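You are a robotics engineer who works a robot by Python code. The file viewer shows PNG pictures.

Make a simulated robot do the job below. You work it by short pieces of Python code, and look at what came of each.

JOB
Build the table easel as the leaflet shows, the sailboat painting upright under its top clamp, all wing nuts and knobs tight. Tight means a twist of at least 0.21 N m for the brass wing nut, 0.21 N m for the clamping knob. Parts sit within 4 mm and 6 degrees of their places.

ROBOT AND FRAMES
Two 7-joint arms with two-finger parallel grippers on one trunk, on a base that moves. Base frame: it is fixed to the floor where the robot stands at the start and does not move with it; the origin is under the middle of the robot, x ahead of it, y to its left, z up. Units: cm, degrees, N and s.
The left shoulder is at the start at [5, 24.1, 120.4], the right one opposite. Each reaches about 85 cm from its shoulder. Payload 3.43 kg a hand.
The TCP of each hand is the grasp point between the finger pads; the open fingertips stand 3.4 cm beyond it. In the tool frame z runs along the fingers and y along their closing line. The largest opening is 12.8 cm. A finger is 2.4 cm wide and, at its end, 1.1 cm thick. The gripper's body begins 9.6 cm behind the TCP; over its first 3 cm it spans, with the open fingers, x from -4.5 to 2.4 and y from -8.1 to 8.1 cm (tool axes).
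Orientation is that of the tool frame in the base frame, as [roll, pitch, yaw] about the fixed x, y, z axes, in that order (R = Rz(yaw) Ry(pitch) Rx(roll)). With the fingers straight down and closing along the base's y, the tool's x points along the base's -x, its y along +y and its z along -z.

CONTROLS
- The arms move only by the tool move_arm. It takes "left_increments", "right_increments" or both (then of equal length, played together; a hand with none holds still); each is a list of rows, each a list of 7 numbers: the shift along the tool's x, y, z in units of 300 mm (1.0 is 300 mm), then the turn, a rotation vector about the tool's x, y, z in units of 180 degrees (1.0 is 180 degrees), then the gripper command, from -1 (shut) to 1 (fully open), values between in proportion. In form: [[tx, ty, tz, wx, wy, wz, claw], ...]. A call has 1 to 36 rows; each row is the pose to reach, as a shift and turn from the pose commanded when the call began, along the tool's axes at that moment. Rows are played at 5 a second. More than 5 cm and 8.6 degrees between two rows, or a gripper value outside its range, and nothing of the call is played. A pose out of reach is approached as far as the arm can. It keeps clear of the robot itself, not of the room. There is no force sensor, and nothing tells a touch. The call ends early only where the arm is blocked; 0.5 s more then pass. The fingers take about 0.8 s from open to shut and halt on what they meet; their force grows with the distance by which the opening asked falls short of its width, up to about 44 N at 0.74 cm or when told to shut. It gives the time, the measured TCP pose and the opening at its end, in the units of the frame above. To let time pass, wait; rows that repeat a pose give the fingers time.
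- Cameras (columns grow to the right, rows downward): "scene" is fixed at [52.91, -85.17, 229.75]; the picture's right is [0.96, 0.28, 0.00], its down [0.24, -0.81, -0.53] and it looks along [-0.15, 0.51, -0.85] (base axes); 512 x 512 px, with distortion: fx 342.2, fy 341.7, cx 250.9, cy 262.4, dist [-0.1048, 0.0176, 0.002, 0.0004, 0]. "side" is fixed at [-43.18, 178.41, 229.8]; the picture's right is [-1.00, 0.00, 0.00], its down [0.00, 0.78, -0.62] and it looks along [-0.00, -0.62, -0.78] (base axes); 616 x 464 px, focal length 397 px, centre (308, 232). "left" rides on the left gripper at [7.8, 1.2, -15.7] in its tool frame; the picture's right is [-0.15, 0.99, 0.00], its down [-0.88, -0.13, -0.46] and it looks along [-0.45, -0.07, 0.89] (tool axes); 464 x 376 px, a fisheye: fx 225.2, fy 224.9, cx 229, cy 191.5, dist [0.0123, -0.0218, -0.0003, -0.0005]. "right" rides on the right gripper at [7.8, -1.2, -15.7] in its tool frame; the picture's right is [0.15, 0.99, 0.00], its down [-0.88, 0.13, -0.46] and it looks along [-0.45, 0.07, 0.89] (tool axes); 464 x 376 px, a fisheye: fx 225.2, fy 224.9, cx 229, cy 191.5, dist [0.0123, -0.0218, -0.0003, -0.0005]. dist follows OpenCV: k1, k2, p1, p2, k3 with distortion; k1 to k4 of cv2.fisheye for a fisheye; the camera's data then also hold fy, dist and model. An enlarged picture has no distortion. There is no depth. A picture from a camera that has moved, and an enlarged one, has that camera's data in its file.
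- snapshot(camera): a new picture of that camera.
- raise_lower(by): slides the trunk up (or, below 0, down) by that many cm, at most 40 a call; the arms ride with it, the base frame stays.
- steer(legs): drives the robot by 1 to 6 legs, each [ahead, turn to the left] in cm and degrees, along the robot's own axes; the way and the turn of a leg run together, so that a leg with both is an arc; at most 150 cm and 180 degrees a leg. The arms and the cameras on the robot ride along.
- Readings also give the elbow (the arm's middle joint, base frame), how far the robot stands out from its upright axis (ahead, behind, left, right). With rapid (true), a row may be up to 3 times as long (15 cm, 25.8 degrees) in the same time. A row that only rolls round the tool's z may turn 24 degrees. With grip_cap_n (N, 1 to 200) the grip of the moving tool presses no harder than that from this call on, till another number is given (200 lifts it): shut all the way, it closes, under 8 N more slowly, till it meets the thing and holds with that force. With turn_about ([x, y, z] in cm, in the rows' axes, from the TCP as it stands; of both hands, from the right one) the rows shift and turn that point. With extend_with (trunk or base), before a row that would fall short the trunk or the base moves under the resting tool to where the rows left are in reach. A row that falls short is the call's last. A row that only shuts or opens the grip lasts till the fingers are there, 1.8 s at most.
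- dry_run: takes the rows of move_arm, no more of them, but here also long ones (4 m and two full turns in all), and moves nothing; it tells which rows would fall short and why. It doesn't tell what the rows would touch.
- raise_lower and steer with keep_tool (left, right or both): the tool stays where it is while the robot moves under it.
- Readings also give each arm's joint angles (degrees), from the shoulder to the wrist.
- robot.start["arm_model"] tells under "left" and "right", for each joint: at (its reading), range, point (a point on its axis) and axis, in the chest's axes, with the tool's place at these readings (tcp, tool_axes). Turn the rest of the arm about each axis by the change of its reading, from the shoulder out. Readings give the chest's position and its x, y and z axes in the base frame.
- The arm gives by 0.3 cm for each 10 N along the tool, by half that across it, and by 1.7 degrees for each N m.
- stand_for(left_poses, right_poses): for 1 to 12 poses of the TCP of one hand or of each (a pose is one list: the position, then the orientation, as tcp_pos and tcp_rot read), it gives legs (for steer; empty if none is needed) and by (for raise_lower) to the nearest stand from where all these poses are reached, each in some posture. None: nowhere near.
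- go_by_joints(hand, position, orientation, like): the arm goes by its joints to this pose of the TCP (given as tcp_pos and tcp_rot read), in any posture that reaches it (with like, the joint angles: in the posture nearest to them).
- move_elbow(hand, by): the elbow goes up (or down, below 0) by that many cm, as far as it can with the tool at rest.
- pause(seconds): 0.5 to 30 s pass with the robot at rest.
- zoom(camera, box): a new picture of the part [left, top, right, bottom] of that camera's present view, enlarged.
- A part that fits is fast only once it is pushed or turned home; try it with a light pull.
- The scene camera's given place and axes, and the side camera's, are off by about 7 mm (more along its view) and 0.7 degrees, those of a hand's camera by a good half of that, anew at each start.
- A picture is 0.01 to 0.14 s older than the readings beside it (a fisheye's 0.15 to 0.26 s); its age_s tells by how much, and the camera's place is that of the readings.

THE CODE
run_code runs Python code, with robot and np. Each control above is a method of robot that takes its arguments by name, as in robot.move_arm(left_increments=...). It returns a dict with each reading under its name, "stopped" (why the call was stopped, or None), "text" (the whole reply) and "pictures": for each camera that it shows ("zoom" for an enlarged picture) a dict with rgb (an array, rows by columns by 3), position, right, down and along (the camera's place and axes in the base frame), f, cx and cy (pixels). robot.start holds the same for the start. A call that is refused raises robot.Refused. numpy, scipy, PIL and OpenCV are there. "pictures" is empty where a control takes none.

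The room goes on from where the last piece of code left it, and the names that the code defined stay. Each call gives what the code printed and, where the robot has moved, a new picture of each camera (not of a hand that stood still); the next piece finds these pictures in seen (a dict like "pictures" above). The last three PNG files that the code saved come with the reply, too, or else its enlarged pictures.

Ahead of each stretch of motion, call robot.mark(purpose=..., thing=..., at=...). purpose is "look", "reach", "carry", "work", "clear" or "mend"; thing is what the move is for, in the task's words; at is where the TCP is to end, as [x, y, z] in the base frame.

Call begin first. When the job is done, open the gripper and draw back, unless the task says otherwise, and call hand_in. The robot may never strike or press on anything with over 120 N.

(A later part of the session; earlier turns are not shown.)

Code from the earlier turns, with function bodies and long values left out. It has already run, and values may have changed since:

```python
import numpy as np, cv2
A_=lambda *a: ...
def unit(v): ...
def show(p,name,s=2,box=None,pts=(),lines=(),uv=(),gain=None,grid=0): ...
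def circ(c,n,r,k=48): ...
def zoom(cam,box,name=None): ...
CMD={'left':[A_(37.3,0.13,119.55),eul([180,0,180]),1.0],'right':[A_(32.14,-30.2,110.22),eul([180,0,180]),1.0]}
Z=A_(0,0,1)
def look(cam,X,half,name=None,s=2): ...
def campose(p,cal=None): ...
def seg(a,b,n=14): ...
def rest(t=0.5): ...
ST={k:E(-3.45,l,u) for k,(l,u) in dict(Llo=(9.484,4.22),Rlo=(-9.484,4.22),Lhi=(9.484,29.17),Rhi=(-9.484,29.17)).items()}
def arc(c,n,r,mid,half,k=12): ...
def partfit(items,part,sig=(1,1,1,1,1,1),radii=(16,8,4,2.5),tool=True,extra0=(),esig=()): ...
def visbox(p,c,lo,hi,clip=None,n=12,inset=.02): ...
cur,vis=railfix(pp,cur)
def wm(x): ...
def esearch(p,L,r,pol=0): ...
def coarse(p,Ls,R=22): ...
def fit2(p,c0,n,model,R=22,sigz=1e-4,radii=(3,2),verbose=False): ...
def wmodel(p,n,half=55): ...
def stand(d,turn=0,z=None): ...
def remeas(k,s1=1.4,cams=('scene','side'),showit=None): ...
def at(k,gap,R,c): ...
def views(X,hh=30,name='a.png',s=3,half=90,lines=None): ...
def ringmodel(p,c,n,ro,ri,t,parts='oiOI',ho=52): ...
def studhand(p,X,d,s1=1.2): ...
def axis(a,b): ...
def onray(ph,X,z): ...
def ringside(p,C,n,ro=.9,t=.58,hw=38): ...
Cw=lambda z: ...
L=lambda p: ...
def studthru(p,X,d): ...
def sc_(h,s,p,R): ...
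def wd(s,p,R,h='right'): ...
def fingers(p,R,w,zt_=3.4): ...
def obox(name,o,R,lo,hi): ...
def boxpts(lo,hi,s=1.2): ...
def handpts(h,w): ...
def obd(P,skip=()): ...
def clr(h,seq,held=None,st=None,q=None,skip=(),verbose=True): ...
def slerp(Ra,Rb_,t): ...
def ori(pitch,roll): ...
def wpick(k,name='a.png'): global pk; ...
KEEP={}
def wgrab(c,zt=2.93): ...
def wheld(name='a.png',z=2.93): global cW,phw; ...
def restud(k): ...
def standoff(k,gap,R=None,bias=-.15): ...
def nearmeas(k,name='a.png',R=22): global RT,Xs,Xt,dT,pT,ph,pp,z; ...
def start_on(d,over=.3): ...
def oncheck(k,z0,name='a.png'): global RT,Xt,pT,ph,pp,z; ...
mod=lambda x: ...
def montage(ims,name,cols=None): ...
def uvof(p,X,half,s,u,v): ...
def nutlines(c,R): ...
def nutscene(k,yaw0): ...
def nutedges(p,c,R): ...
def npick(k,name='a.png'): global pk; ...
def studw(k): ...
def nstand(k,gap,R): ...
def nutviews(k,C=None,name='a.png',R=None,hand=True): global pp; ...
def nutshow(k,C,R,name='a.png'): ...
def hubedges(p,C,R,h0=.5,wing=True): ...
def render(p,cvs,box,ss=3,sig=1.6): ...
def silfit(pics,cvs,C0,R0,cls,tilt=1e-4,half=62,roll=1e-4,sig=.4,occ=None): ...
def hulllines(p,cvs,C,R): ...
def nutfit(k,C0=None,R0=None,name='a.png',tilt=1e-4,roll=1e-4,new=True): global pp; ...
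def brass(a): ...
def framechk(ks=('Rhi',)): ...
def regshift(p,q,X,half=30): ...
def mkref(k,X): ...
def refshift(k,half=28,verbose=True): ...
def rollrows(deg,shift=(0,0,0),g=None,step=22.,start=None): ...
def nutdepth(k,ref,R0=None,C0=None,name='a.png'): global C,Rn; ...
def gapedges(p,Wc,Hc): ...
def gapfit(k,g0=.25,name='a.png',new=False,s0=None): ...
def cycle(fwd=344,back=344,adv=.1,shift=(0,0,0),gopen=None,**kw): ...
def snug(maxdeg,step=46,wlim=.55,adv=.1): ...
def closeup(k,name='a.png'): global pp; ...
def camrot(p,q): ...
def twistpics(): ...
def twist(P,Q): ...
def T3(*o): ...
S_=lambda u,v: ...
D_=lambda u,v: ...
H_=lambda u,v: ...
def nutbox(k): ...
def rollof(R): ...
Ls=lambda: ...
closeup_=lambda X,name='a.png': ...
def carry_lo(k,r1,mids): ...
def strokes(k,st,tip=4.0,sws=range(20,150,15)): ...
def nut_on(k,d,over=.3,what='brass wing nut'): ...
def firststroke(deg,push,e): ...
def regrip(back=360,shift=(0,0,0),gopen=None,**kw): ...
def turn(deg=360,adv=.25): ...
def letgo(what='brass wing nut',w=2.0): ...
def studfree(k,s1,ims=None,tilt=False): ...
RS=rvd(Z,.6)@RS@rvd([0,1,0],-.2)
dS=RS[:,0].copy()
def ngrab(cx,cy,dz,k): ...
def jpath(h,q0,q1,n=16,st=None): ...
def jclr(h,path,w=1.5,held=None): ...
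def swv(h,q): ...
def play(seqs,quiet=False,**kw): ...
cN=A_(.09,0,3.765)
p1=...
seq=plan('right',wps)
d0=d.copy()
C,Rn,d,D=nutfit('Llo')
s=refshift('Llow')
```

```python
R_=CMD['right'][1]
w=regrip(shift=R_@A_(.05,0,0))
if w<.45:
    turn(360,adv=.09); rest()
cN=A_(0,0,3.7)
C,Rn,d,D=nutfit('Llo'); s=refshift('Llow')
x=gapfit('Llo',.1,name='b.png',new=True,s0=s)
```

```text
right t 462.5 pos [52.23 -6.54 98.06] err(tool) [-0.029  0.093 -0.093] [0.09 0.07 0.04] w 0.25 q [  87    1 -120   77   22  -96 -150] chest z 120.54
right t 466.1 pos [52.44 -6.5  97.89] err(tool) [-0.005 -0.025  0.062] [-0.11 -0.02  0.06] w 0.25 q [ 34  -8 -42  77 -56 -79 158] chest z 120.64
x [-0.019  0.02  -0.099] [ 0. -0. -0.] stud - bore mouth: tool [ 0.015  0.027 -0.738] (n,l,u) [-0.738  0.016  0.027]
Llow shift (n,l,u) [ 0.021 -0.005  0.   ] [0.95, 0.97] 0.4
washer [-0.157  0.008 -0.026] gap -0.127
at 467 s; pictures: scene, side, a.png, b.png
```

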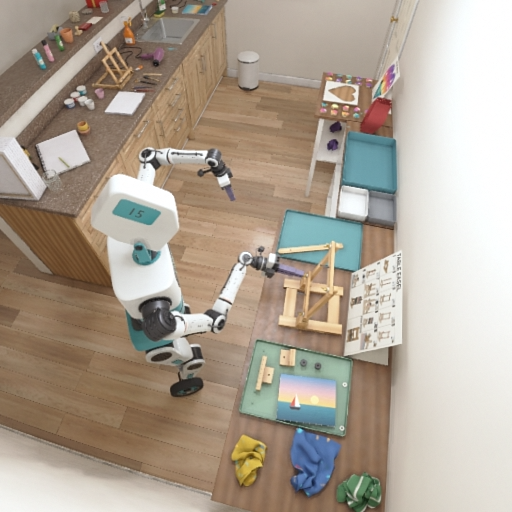

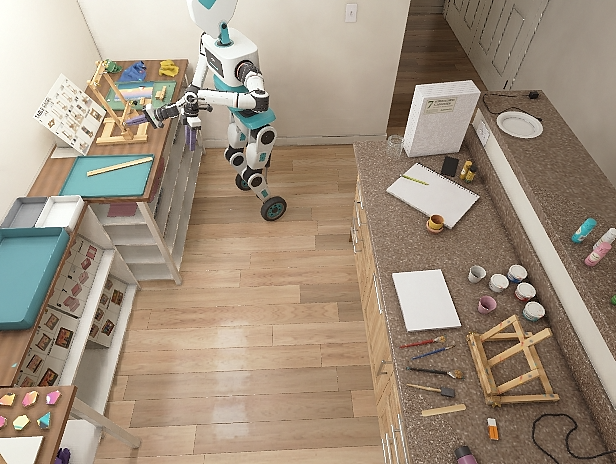

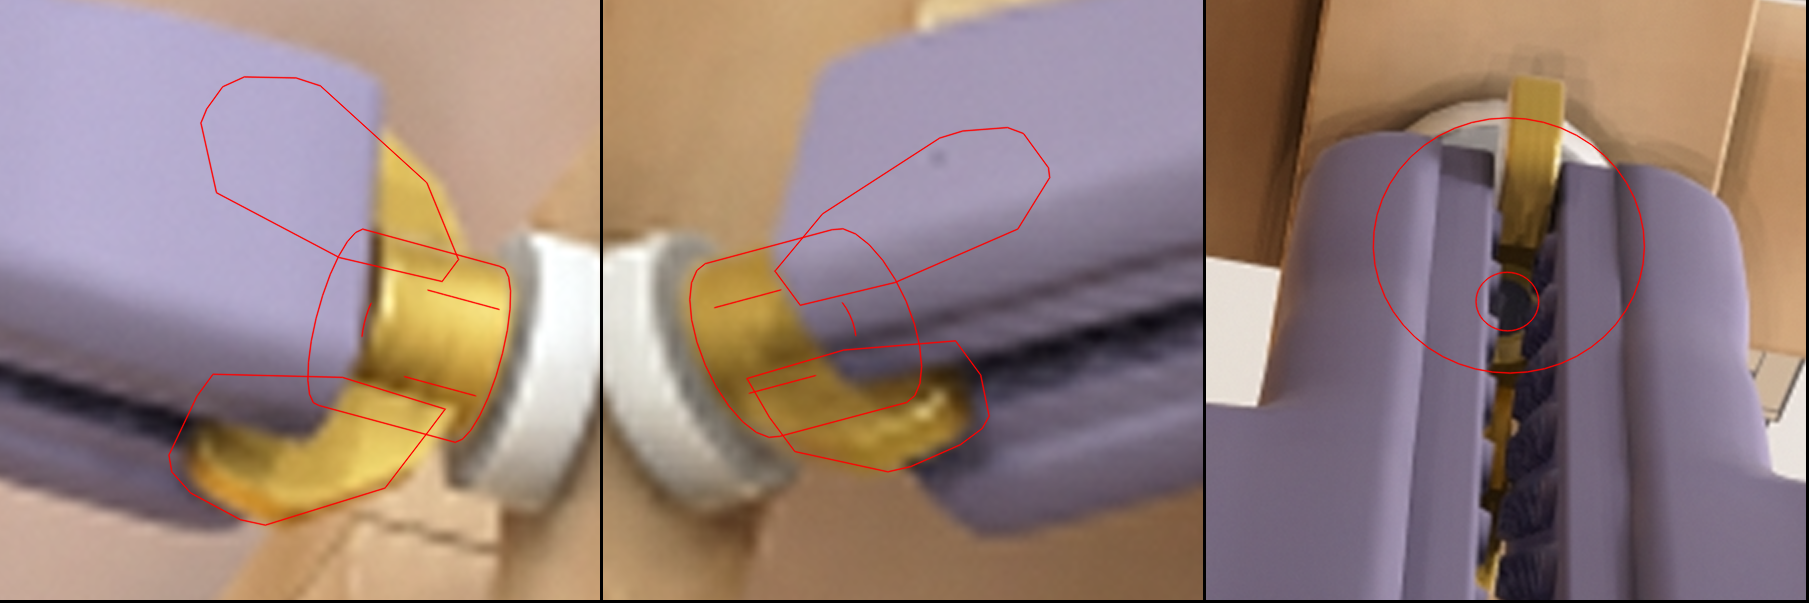

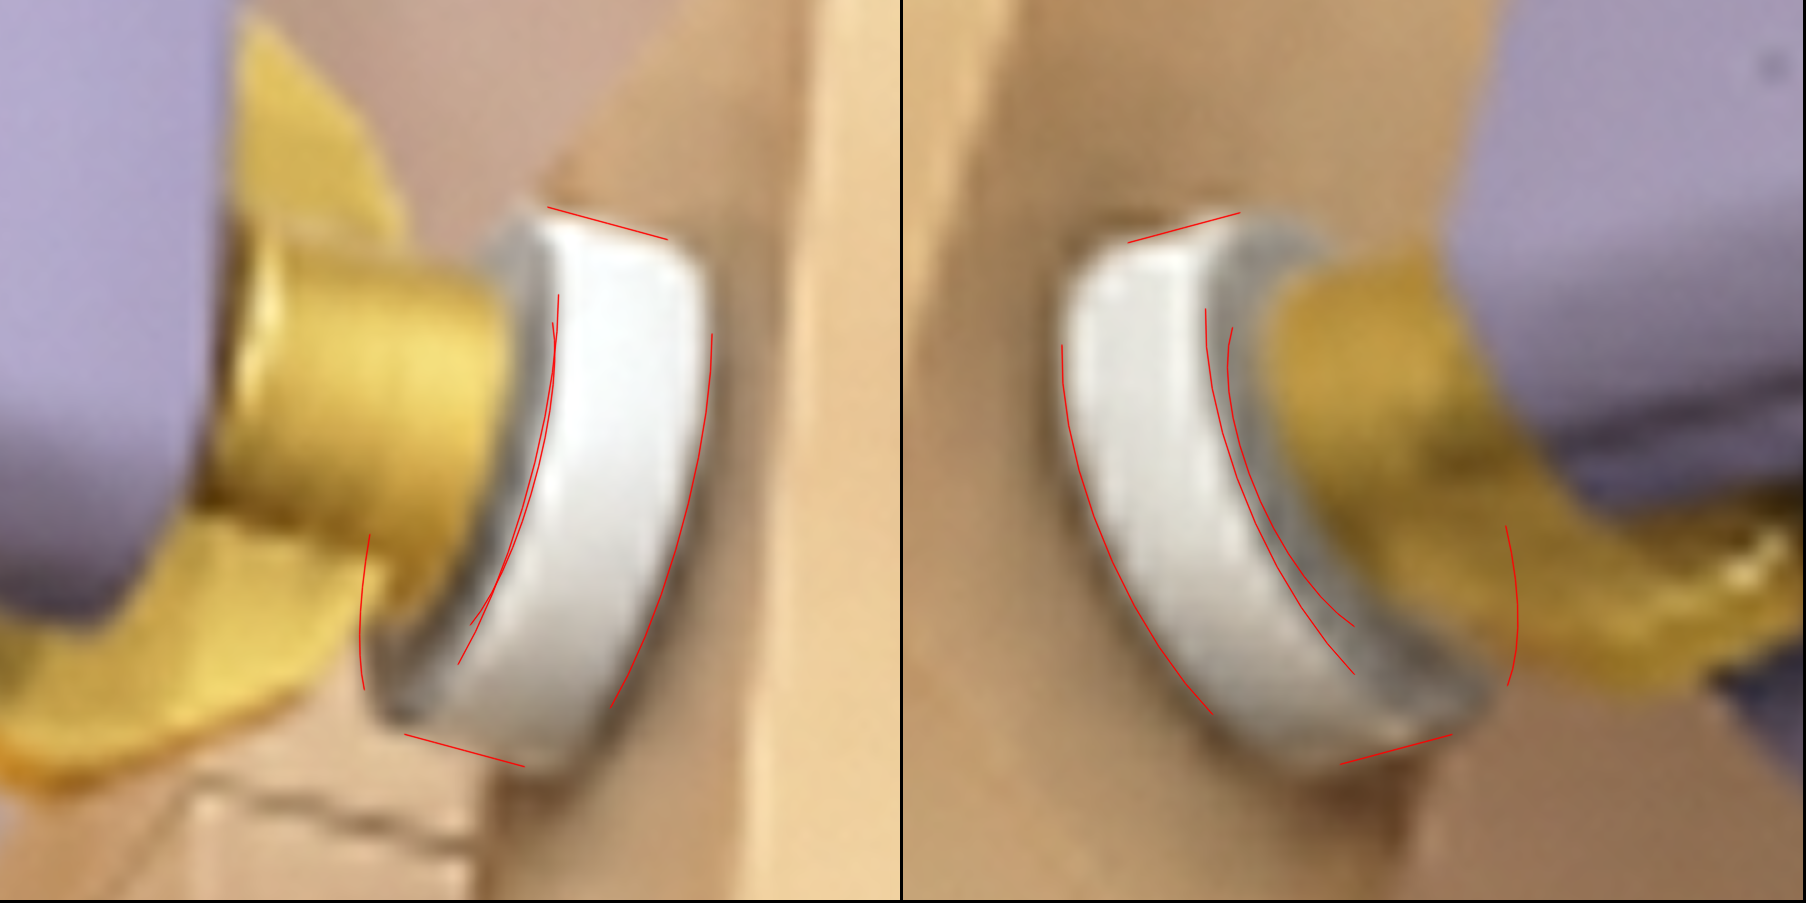

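```python
w=regrip(shift=-dS*.03)
if w<.45:
    w=turn(270,adv=.06)
    if w<.45: print(snug(90,step=45,adv=.08))
    rest()
C,Rn,d,D=nutfit('Llo'); s=refshift('Llow')
```

```text
right t 473.4 pos [52.49 -6.49 97.89] err(tool) [-0.001 -0.014  0.142] [ 0.19  0.05 -0.06] w 0.25 q [  86    1 -119   77   22  -96 -150] chest z 120.66
right t 476.3 pos [52.42 -6.55 98.02] err(tool) [-0.095 -0.057 -0.021] [-0.22 -0.1   0.38] w 0.27 q [ 44   0 -58  77 -40 -89  77] chest z 120.6
45 w 0.27 roll err -0.09 q7 117 t 477.1
90 w 0.27 roll err 0.04 q7 158 t 478.2
(False, 90)
x [-0.013 -0.035 -0.054] [ 0. -0. -0.] stud - bore mouth: tool [ 0.035  0.041 -0.791] (n,l,u) [-0.791  0.037  0.039]
Llow shift (n,l,u) [-0.021 -0.022 -0.011] [0.94, 0.96] 0.5
at 479 s; pictures: scene, side, a.png
```

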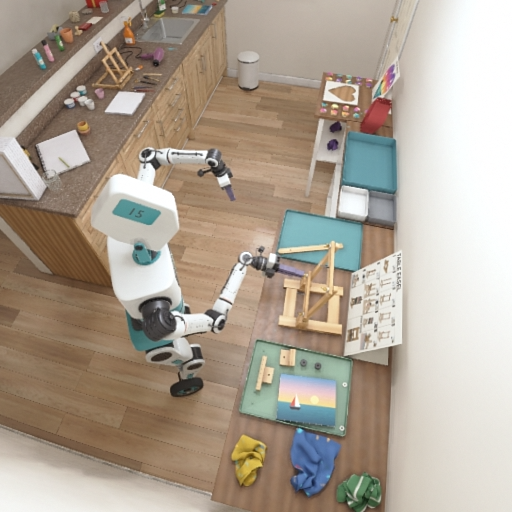

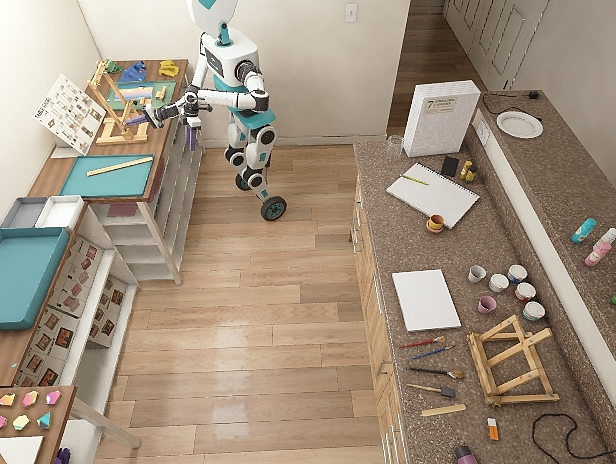

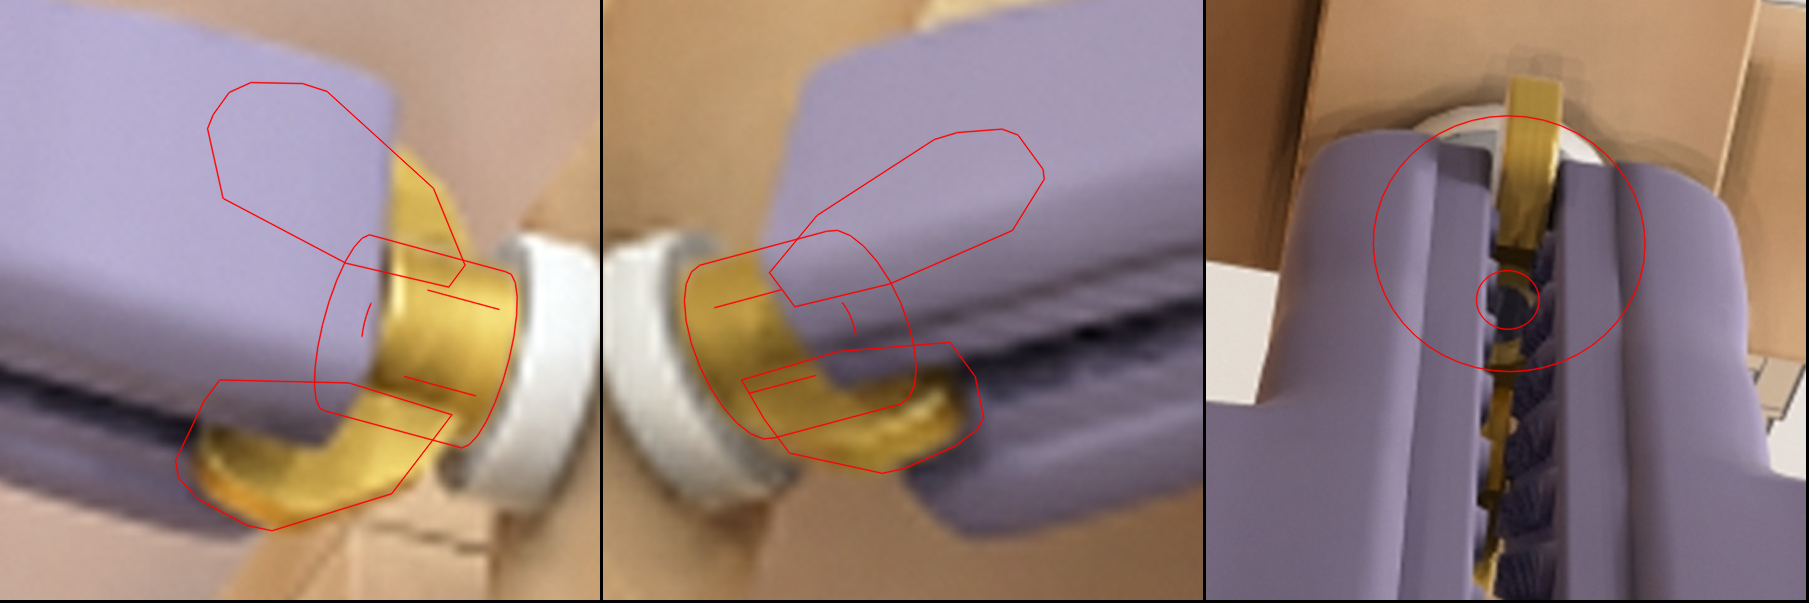

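```python
w=regrip(shift=-dS*.03)
if w<.45:
    w=turn(135,adv=.03)
    if w<.5: print(snug(225,step=45,adv=.08))
    rest()
closeup('Llo'); s=refshift('Llow')
```

```text
right t 486.0 pos [52.59 -6.7  97.94] err(tool) [-0.222  0.045  0.158] [ 0.09  0.03 -0.16] w 0.27 q [  86    1 -119   77   21  -96 -150] chest z 120.78
right t 487.7 pos [52.48 -6.37 97.83] err(tool) [-0.134 -0.038  0.077] [ 0.04  0.07 -0.07] w 0.27 q [ 64   6 -87  76 -12 -98 -39] chest z 120.7
45 w 0.27 roll err 0.04 q7 -1 t 488.5
90 w 0.27 roll err 0.34 q7 38 t 489.5
135 w 0.27 roll err 0.15 q7 77 t 490.5
180 w 0.27 roll err -0.1 q7 117 t 491.4
225 w 0.27 roll err -0.16 q7 158 t 492.2
(False, 225)
Llow shift (n,l,u) [-0.062  0.018 -0.047] [0.93, 0.86] 1.4
at 493 s; pictures: scene, side, a.png
```

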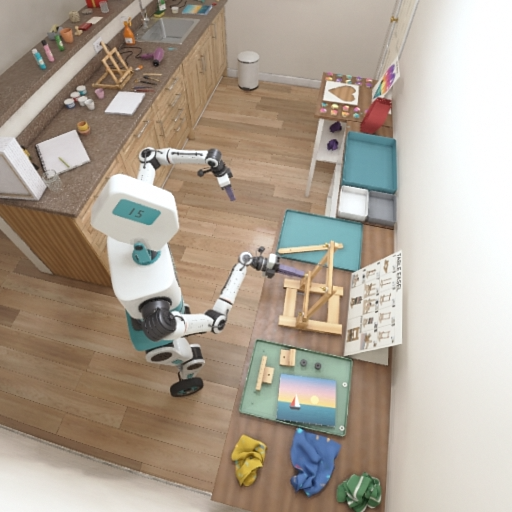

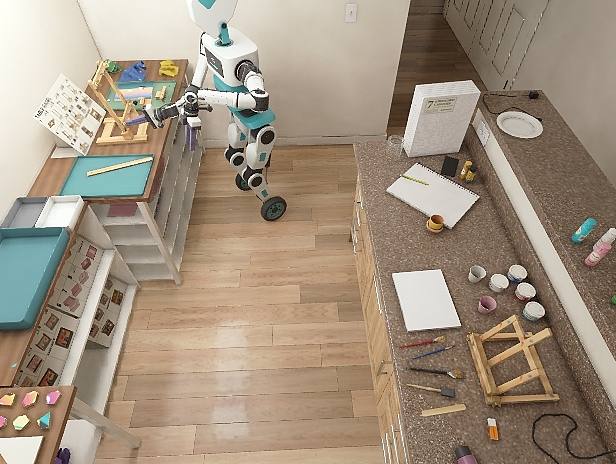

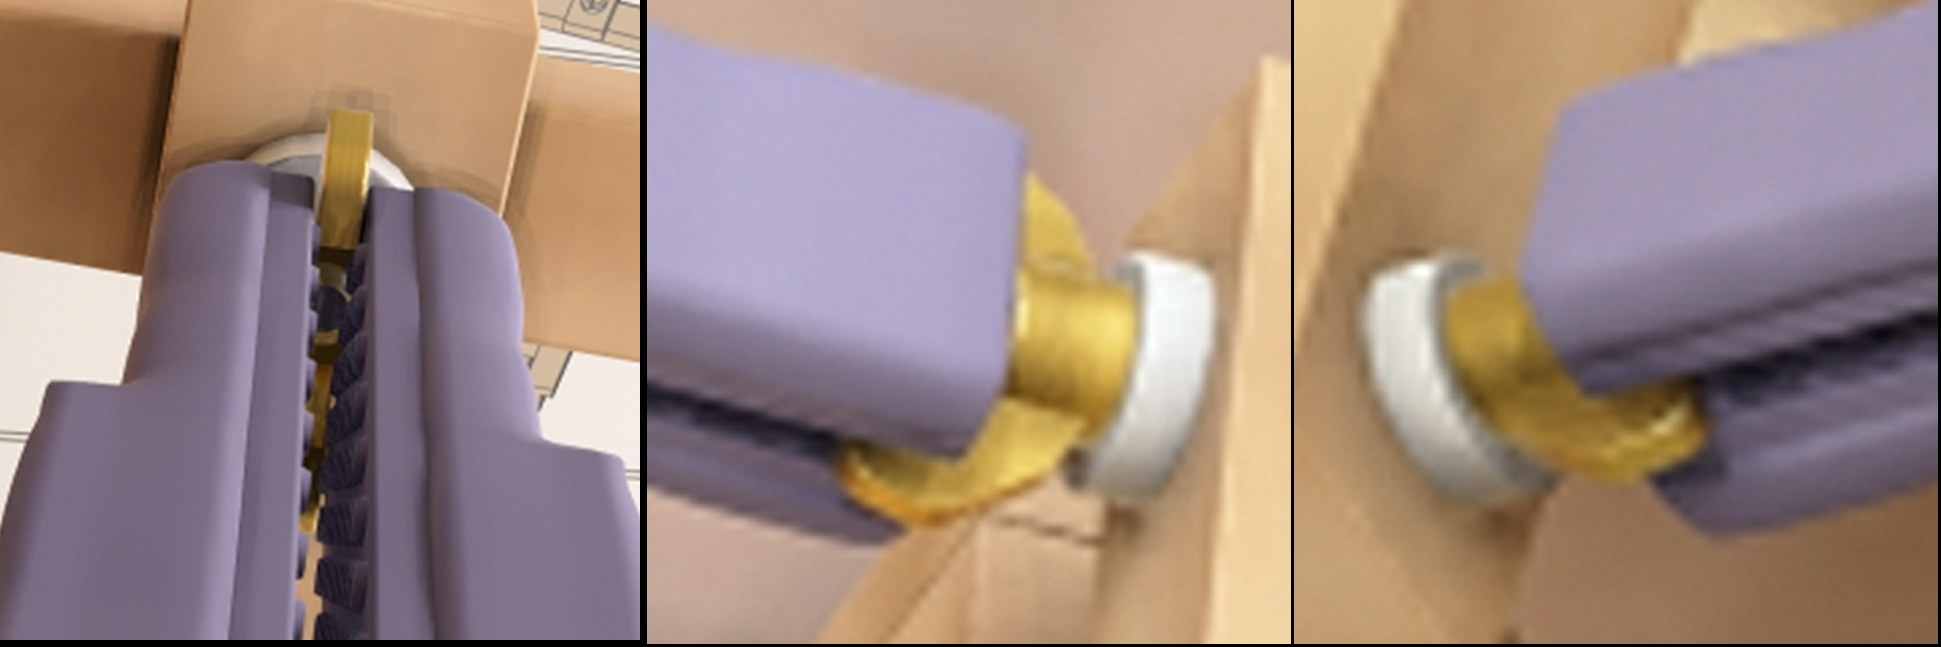

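```python
w=regrip(shift=-dS*.04)
if w<.45:
    print(snug(360,step=45,adv=.08))
    rest()
closeup('Llo'); s=refshift('Llow')
```

```text
right t 499.4 pos [52.26 -6.61 97.93] err(tool) [-0.097 -0.031 -0.192] [ 0.08  0.27 -0.01] w 0.23 q [  86    1 -119   77   22  -96 -150] chest z 120.54
45 w 0.28 roll err -0.22 q7 -114 t 500.3
90 w 0.35 roll err -0.71 q7 -76 t 501.5
135 w 0.87 roll err -1.0 q7 -40 t 502.5
(True, 135)
Llow shift (n,l,u) [ 0.029  0.009 -0.011] [0.9, 0.85] 1.4
at 503 s; pictures: scene, right, side, a.png
```

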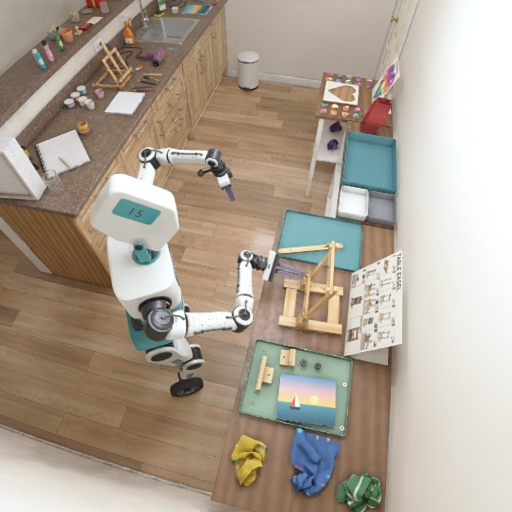

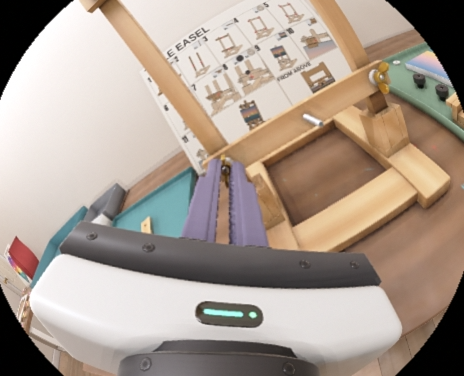

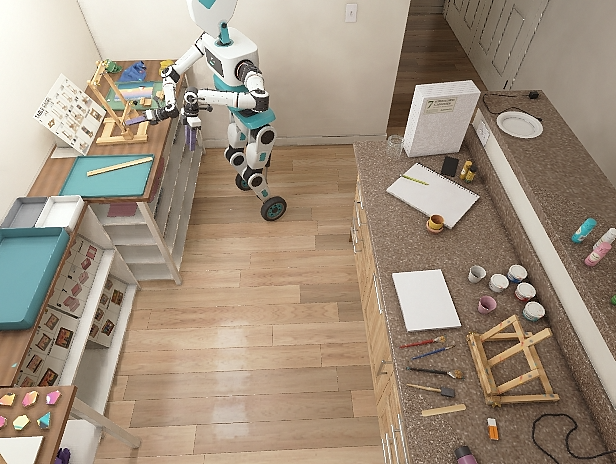

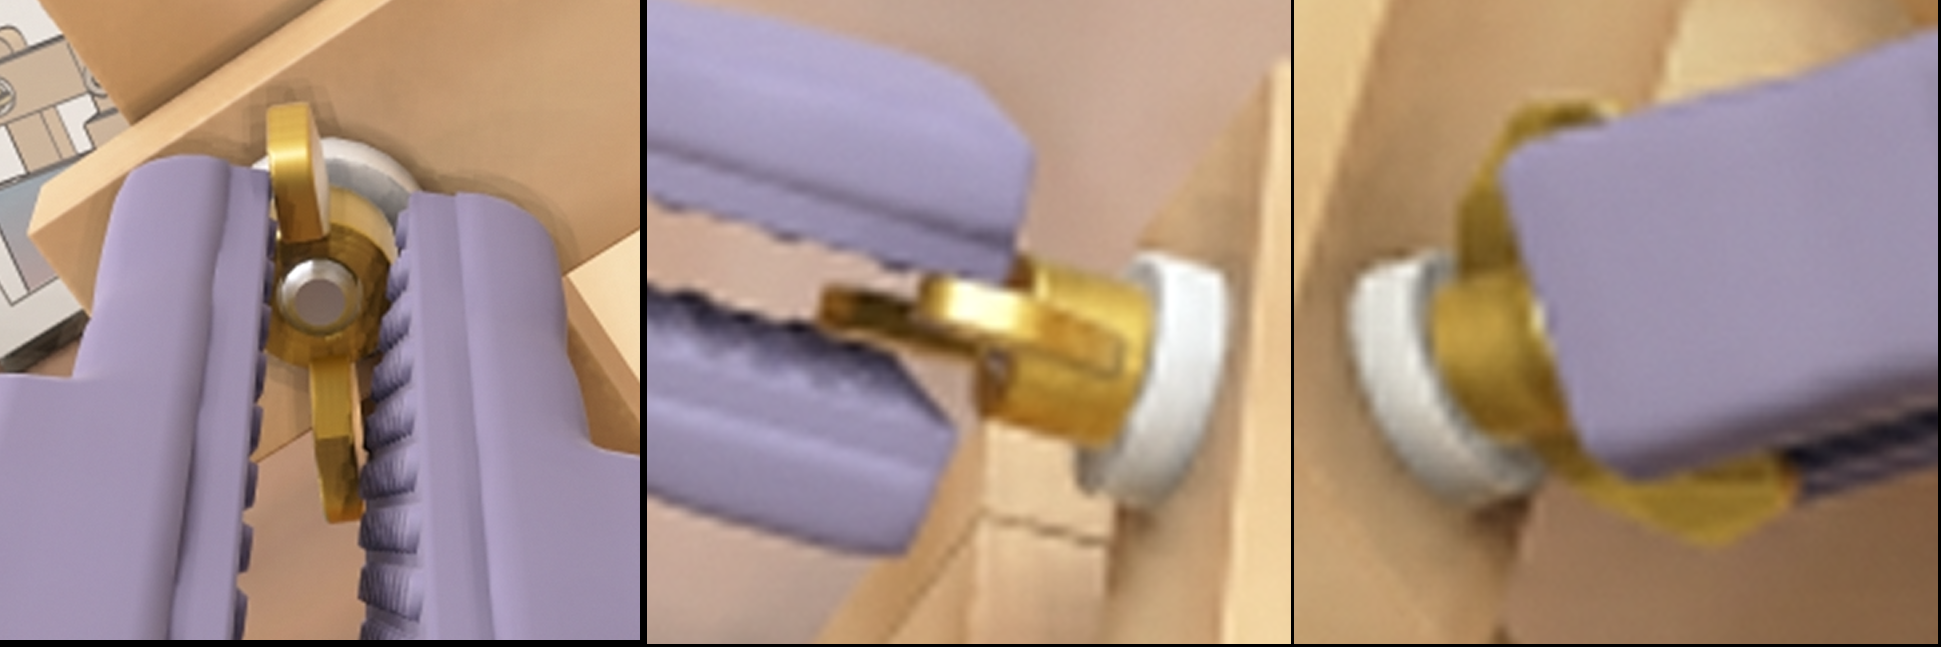

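```python
letgo(w=2.2)
ims=[zoom('right',bx) for bx in ([200,30,300,130],[255,10,355,110])]
montage([show(p,None,2) for p in ims],'a.png')
print([k for k in KEEP])
import os; print([f for f in os.listdir('.') if not f.endswith('zoom.png')][:80])
```

```text
right t 503.8 pos [52.54 -6.41 97.84] err(tool) [-0.086 -0.02   0.089] [-0.04 -0.13 -0.13] w 2.19 q [ 63   6 -86  76 -12 -98 -39] chest z 120.82
turn (tool, deg) [-0.129  0.092  0.904] 573 mad 0.13 -> N m 0.53
['w2_ch', 'w2_lh', 'w2_n4', 'w2_k1', 'w2_k2', 'w2_pTL', 'w2_pTR', 'w4_n4', 'w4g_n4', 'n1_lh', 'n1_ch', 'n3_pTL', 'n3_pTR', 'n3_pBL', 'n3_pBR', 'n3_k1', 'n3_k2', 'n3_w5', 'n3_w6']
['now.json', '.link', 'mot.py', '.new', 'a.png', '.mark', 'col.py', 'c.png', 'kin.py', '.shown', 'sf.py', 'ef.py', 'lib.py', 'printed.txt', 'ba.py', 'pics', 'ws.py', 'ef2.py', 'kin2.py', 'b.png']
at 504 s; pictures: scene, right, side, a.png
```

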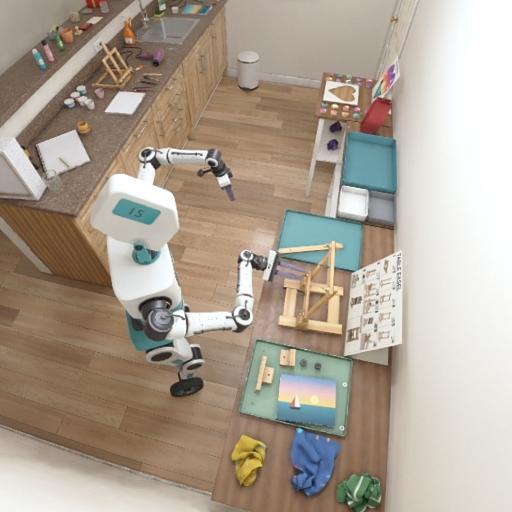

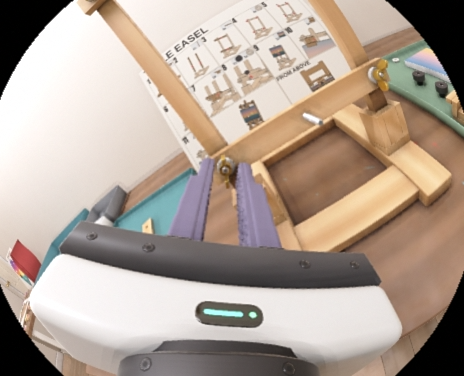

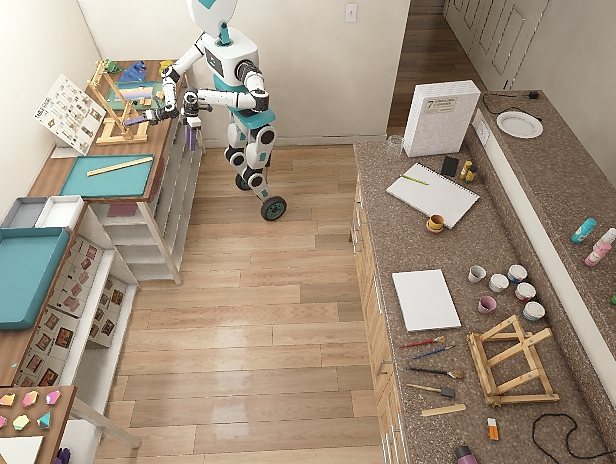

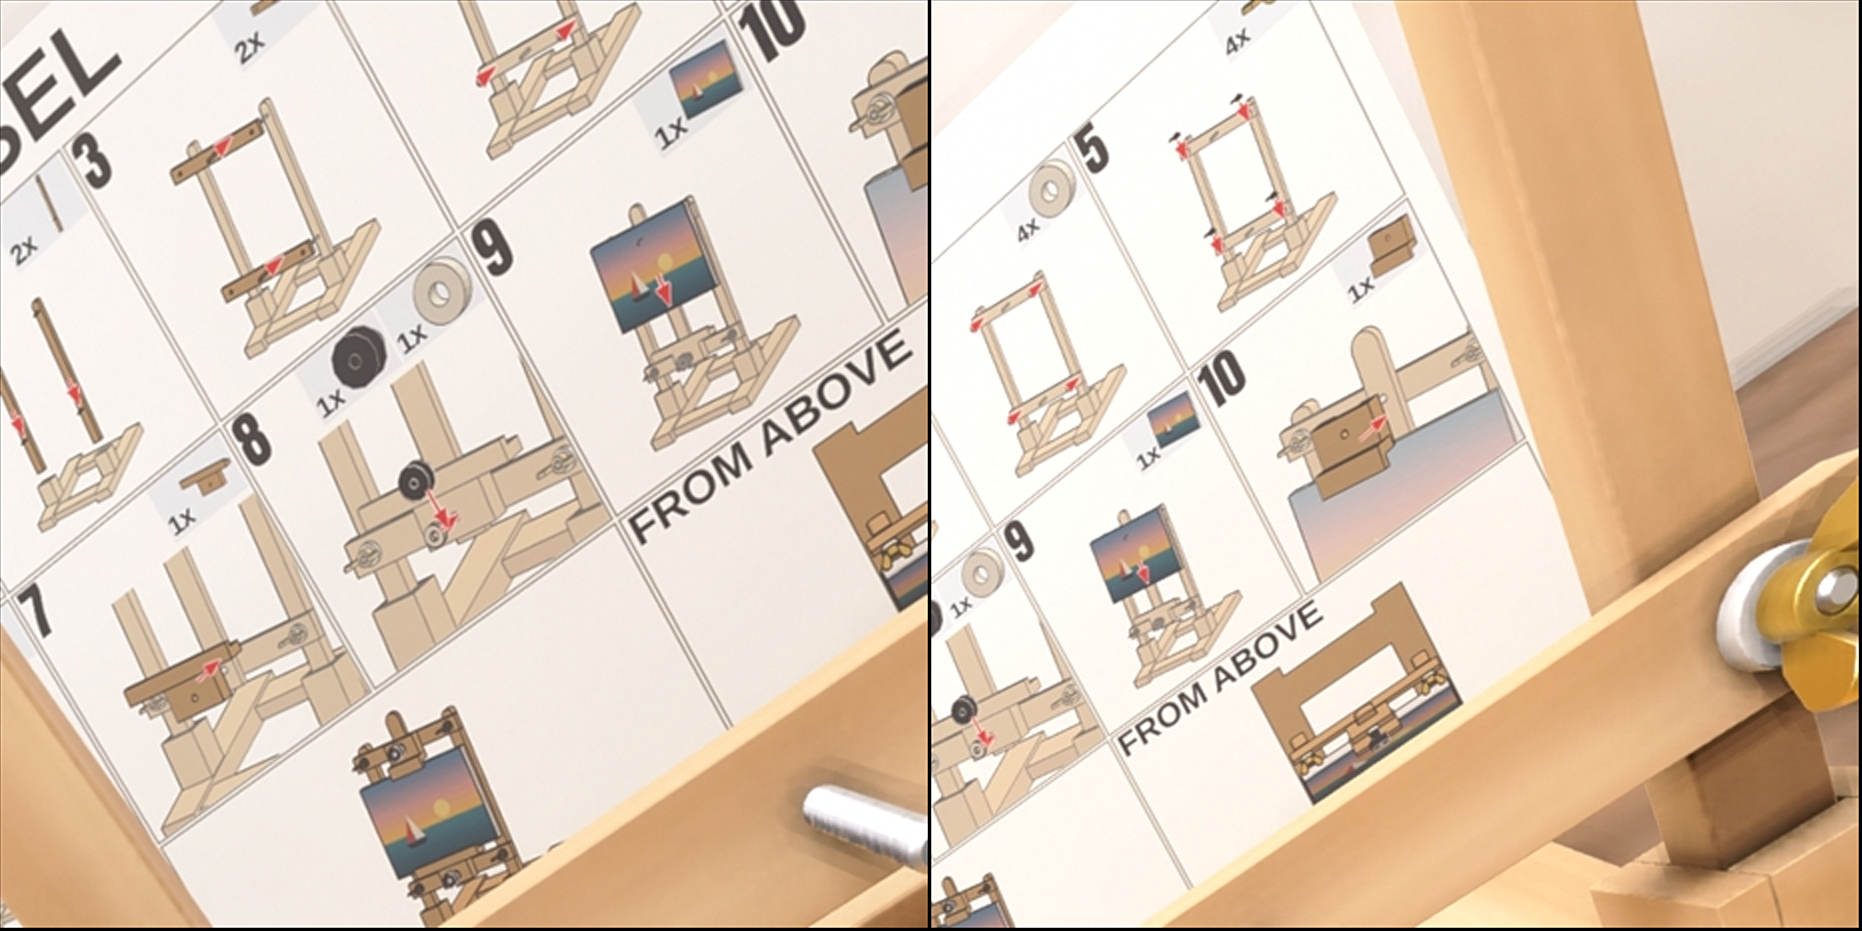

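```python
mt=A_(47.0,12.6,86.37); mb=A_(70.2,21.9,86.37); am=unit(mt-mb)
MP={(c,k):look(c,X,{'scene':20,'side':18}[c]) for c in ('scene','side') for k,X in (('t',mt+am*2),('b',mb-am*1),('m',(mt+mb)/2))}
montage([show(MP[c,k],None,1.2,lines=[circ(mt,Z,.35),circ(mb,Z,.35)]) for c in ('scene','side') for k in 'tb'],'a.png',2)
```

```text
at 504 s; pictures: a.png
```

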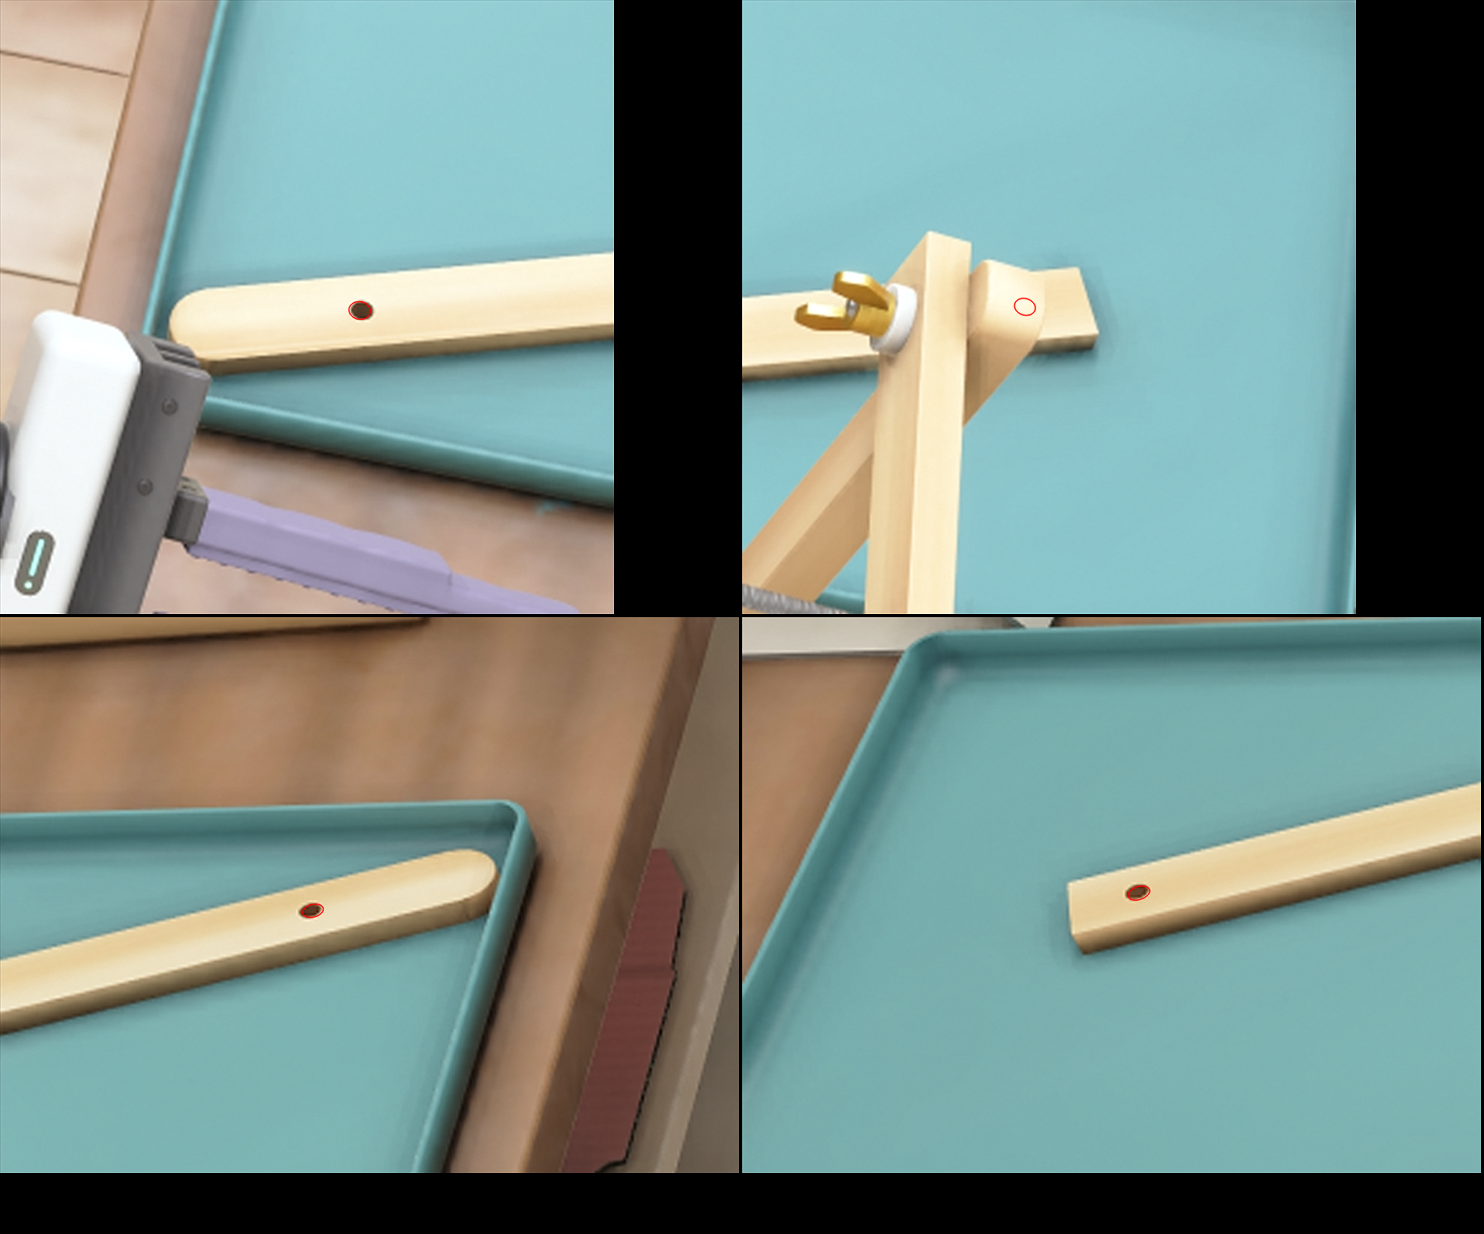

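```python
NX=A_(1,0,0)
M0=((mt+mb)/2,np.stack([-Z,np.cross(am,-Z),am],1)); print(np.linalg.det(M0[1]))
def mastedges(p,cur,e,zr):
    hw,th,hs,ob,ot,rh=e
    Ls=visbox(p,cur,[0,-hw,-hs-ob],[th,hw,hs+ot-hw],(2,*zr))
    if zr[1]>12:
        Ls=[l for l in Ls if abs(l[0,2]-l[-1,2])>1]
        Ls+=[circ([0,0,hs],NX,rh,20),arc(A_(0,0,hs+ot-hw),NX,hw-.02,Z,75,14)]
    if zr[0]<-12: Ls+=[circ([0,0,-hs],NX,rh,20)]
    return Ls
it=[(MP['scene','t'],(6,18.5)),(MP['side','t'],(6,18.5)),(MP['side','b'],(-16,-5)),(MP['side','m'],(-6,6)),(MP['scene','m'],(-5,6))]
e0=[1.2,1.05,12.48,2.0,5.6,.33]
M1,vis,eM=partfit([(p,lambda e,p=p,zr=zr:mastedges(p,M0,e,zr)) for p,zr in it],M0,sig=(.3,.5,.5,1,.3,.3),radii=(12,7,4,2.5),tool=False,extra0=e0,esig=[.3,.2,.1,.5,.7,.1])
print(M1,eM)
montage([show(p,None,1.2,lines=L_) for p,L_ in vis[:4]],'a.png',2)
ims=[]
for k in ('Clo','Chi'): studfree(k,3.6,ims)
montage(ims,'b.png',2); print(RS.T@(ST['Chi']-ST['Clo']))
```

```text
1.0000000000000002
Traceback (most recent call last):
  File "code207", line 13, in <module>
    M1,vis,eM=partfit([(p,lambda e,p=p,zr=zr:mastedges(p,M0,e,zr)) for p,zr in it],M0,sig=(.3,.5,.5,1,.3,.3),radii=(12,7,4,2.5),tool=False,extra0=e0,esig=[.3,.2,.1,.5,.7,.1])
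              ~~~~~~~^^^^^^^^^^^^^^^^^^^^^^^^^^^^^^^^^^^^^^^^^^^^^^^^^^^^^^^^^^^^^^^^^^^^^^^^^^^^^^^^^^^^^^^^^^^^^^^^^^^^^^^^^^^^^^^^^^^^^^^^^^^^^^^^^^^^^^^^^^^^^^^^^^^^^^^^^
  File "code58", line 6, in partfit
    x=fitedges(its,np.r_[np.zeros(6),extra0],sig=np.r_[sig,esig],radii=radii)
ValueError: operands could not be broadcast together with shapes (21,2) (12,2)
at 504 s; pictures: none, as the robot has not moved
```

```python
def mastall(e,zr):
    hw,th,hs,ob,ot,rh=e; z0=max(zr[0],-hs-ob+.15); z1=min(zr[1],hs+ot-hw); i=.02; E={}
    for sx,x in ((-1,i),(1,th-i)):
        for sy in (-1,1): E['z',sx,sy]=seg([x,sy*(hw-i),z0],[x,sy*(hw-i),z1],14)
        if zr[0]<-13: E['y',sx,-1]=seg([x,-hw+.2,-hs-ob],[x,hw-.2,-hs-ob],8)
    if zr[1]>13: E['h',1,0]=circ([0,0,hs],NX,rh,20); E['a',0,0]=arc(A_(0,0,hs+ot-hw),NX,hw-i,Z,75,14)
    if zr[0]<-13: E['h',-1,0]=circ([0,0,-hs],NX,rh,20)
    return E
def mastvis(p,cur,zr,e0):
    cam=(campose(p)[0]-cur[0])@cur[1]; K=[]
    for k in mastall(e0,zr):
        if k[0]=='z' and (cam[0]*k[1]>0 or cam[1]*k[2]>1.2): K.append(k)
        if k[0]=='y' and (cam[0]*k[1]>0 or cam[2]<-15): K.append(k)
        if k[0] in 'ha' and cam[0]<0: K.append(k)
    return lambda e:[v for k,v in mastall(e,zr).items() if k in K]
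M1,vis,eM=partfit([(p,mastvis(p,M0,zr,e0)) for p,zr in it],M0,sig=(.3,.5,.5,1,.3,.3),radii=(12,7,4,2.5),tool=False,extra0=e0,esig=[.3,.2,.1,.5,.7,.1])
print(M1,eM)
montage([show(p,None,1.2,lines=L_) for p,L_ in vis[:4]],'a.png',2)
ims=[]
for k in ('Clo','Chi'): studfree(k,3.6,ims)
montage(ims,'b.png',2); print(RS.T@(ST['Chi']-ST['Clo']))
```

```text
fit [-0.045  0.013 -0.06  -0.066  0.126  0.161  1.423  1.015 12.475  2.182  6.384  0.355] sd [0.005 0.005 0.006 0.029 0.024 0.158 0.004 0.008 0.006 0.015 0.015 0.005] n 309 / 309 mad 0.15
(array([58.661, 17.261, 86.415]), array([[ 0.003,  0.373, -0.928],
       [-0.002, -0.928, -0.373],
       [-1.   ,  0.003, -0.002]])) [ 1.423  1.015 12.475  2.182  6.384  0.355]
Clo moved [ 0.066 -0.088  0.02 ]
Chi moved [ 0.124 -0.04  -0.006]
[ 0.064 -0.02  24.903]
at 504 s; pictures: a.png, b.png
```

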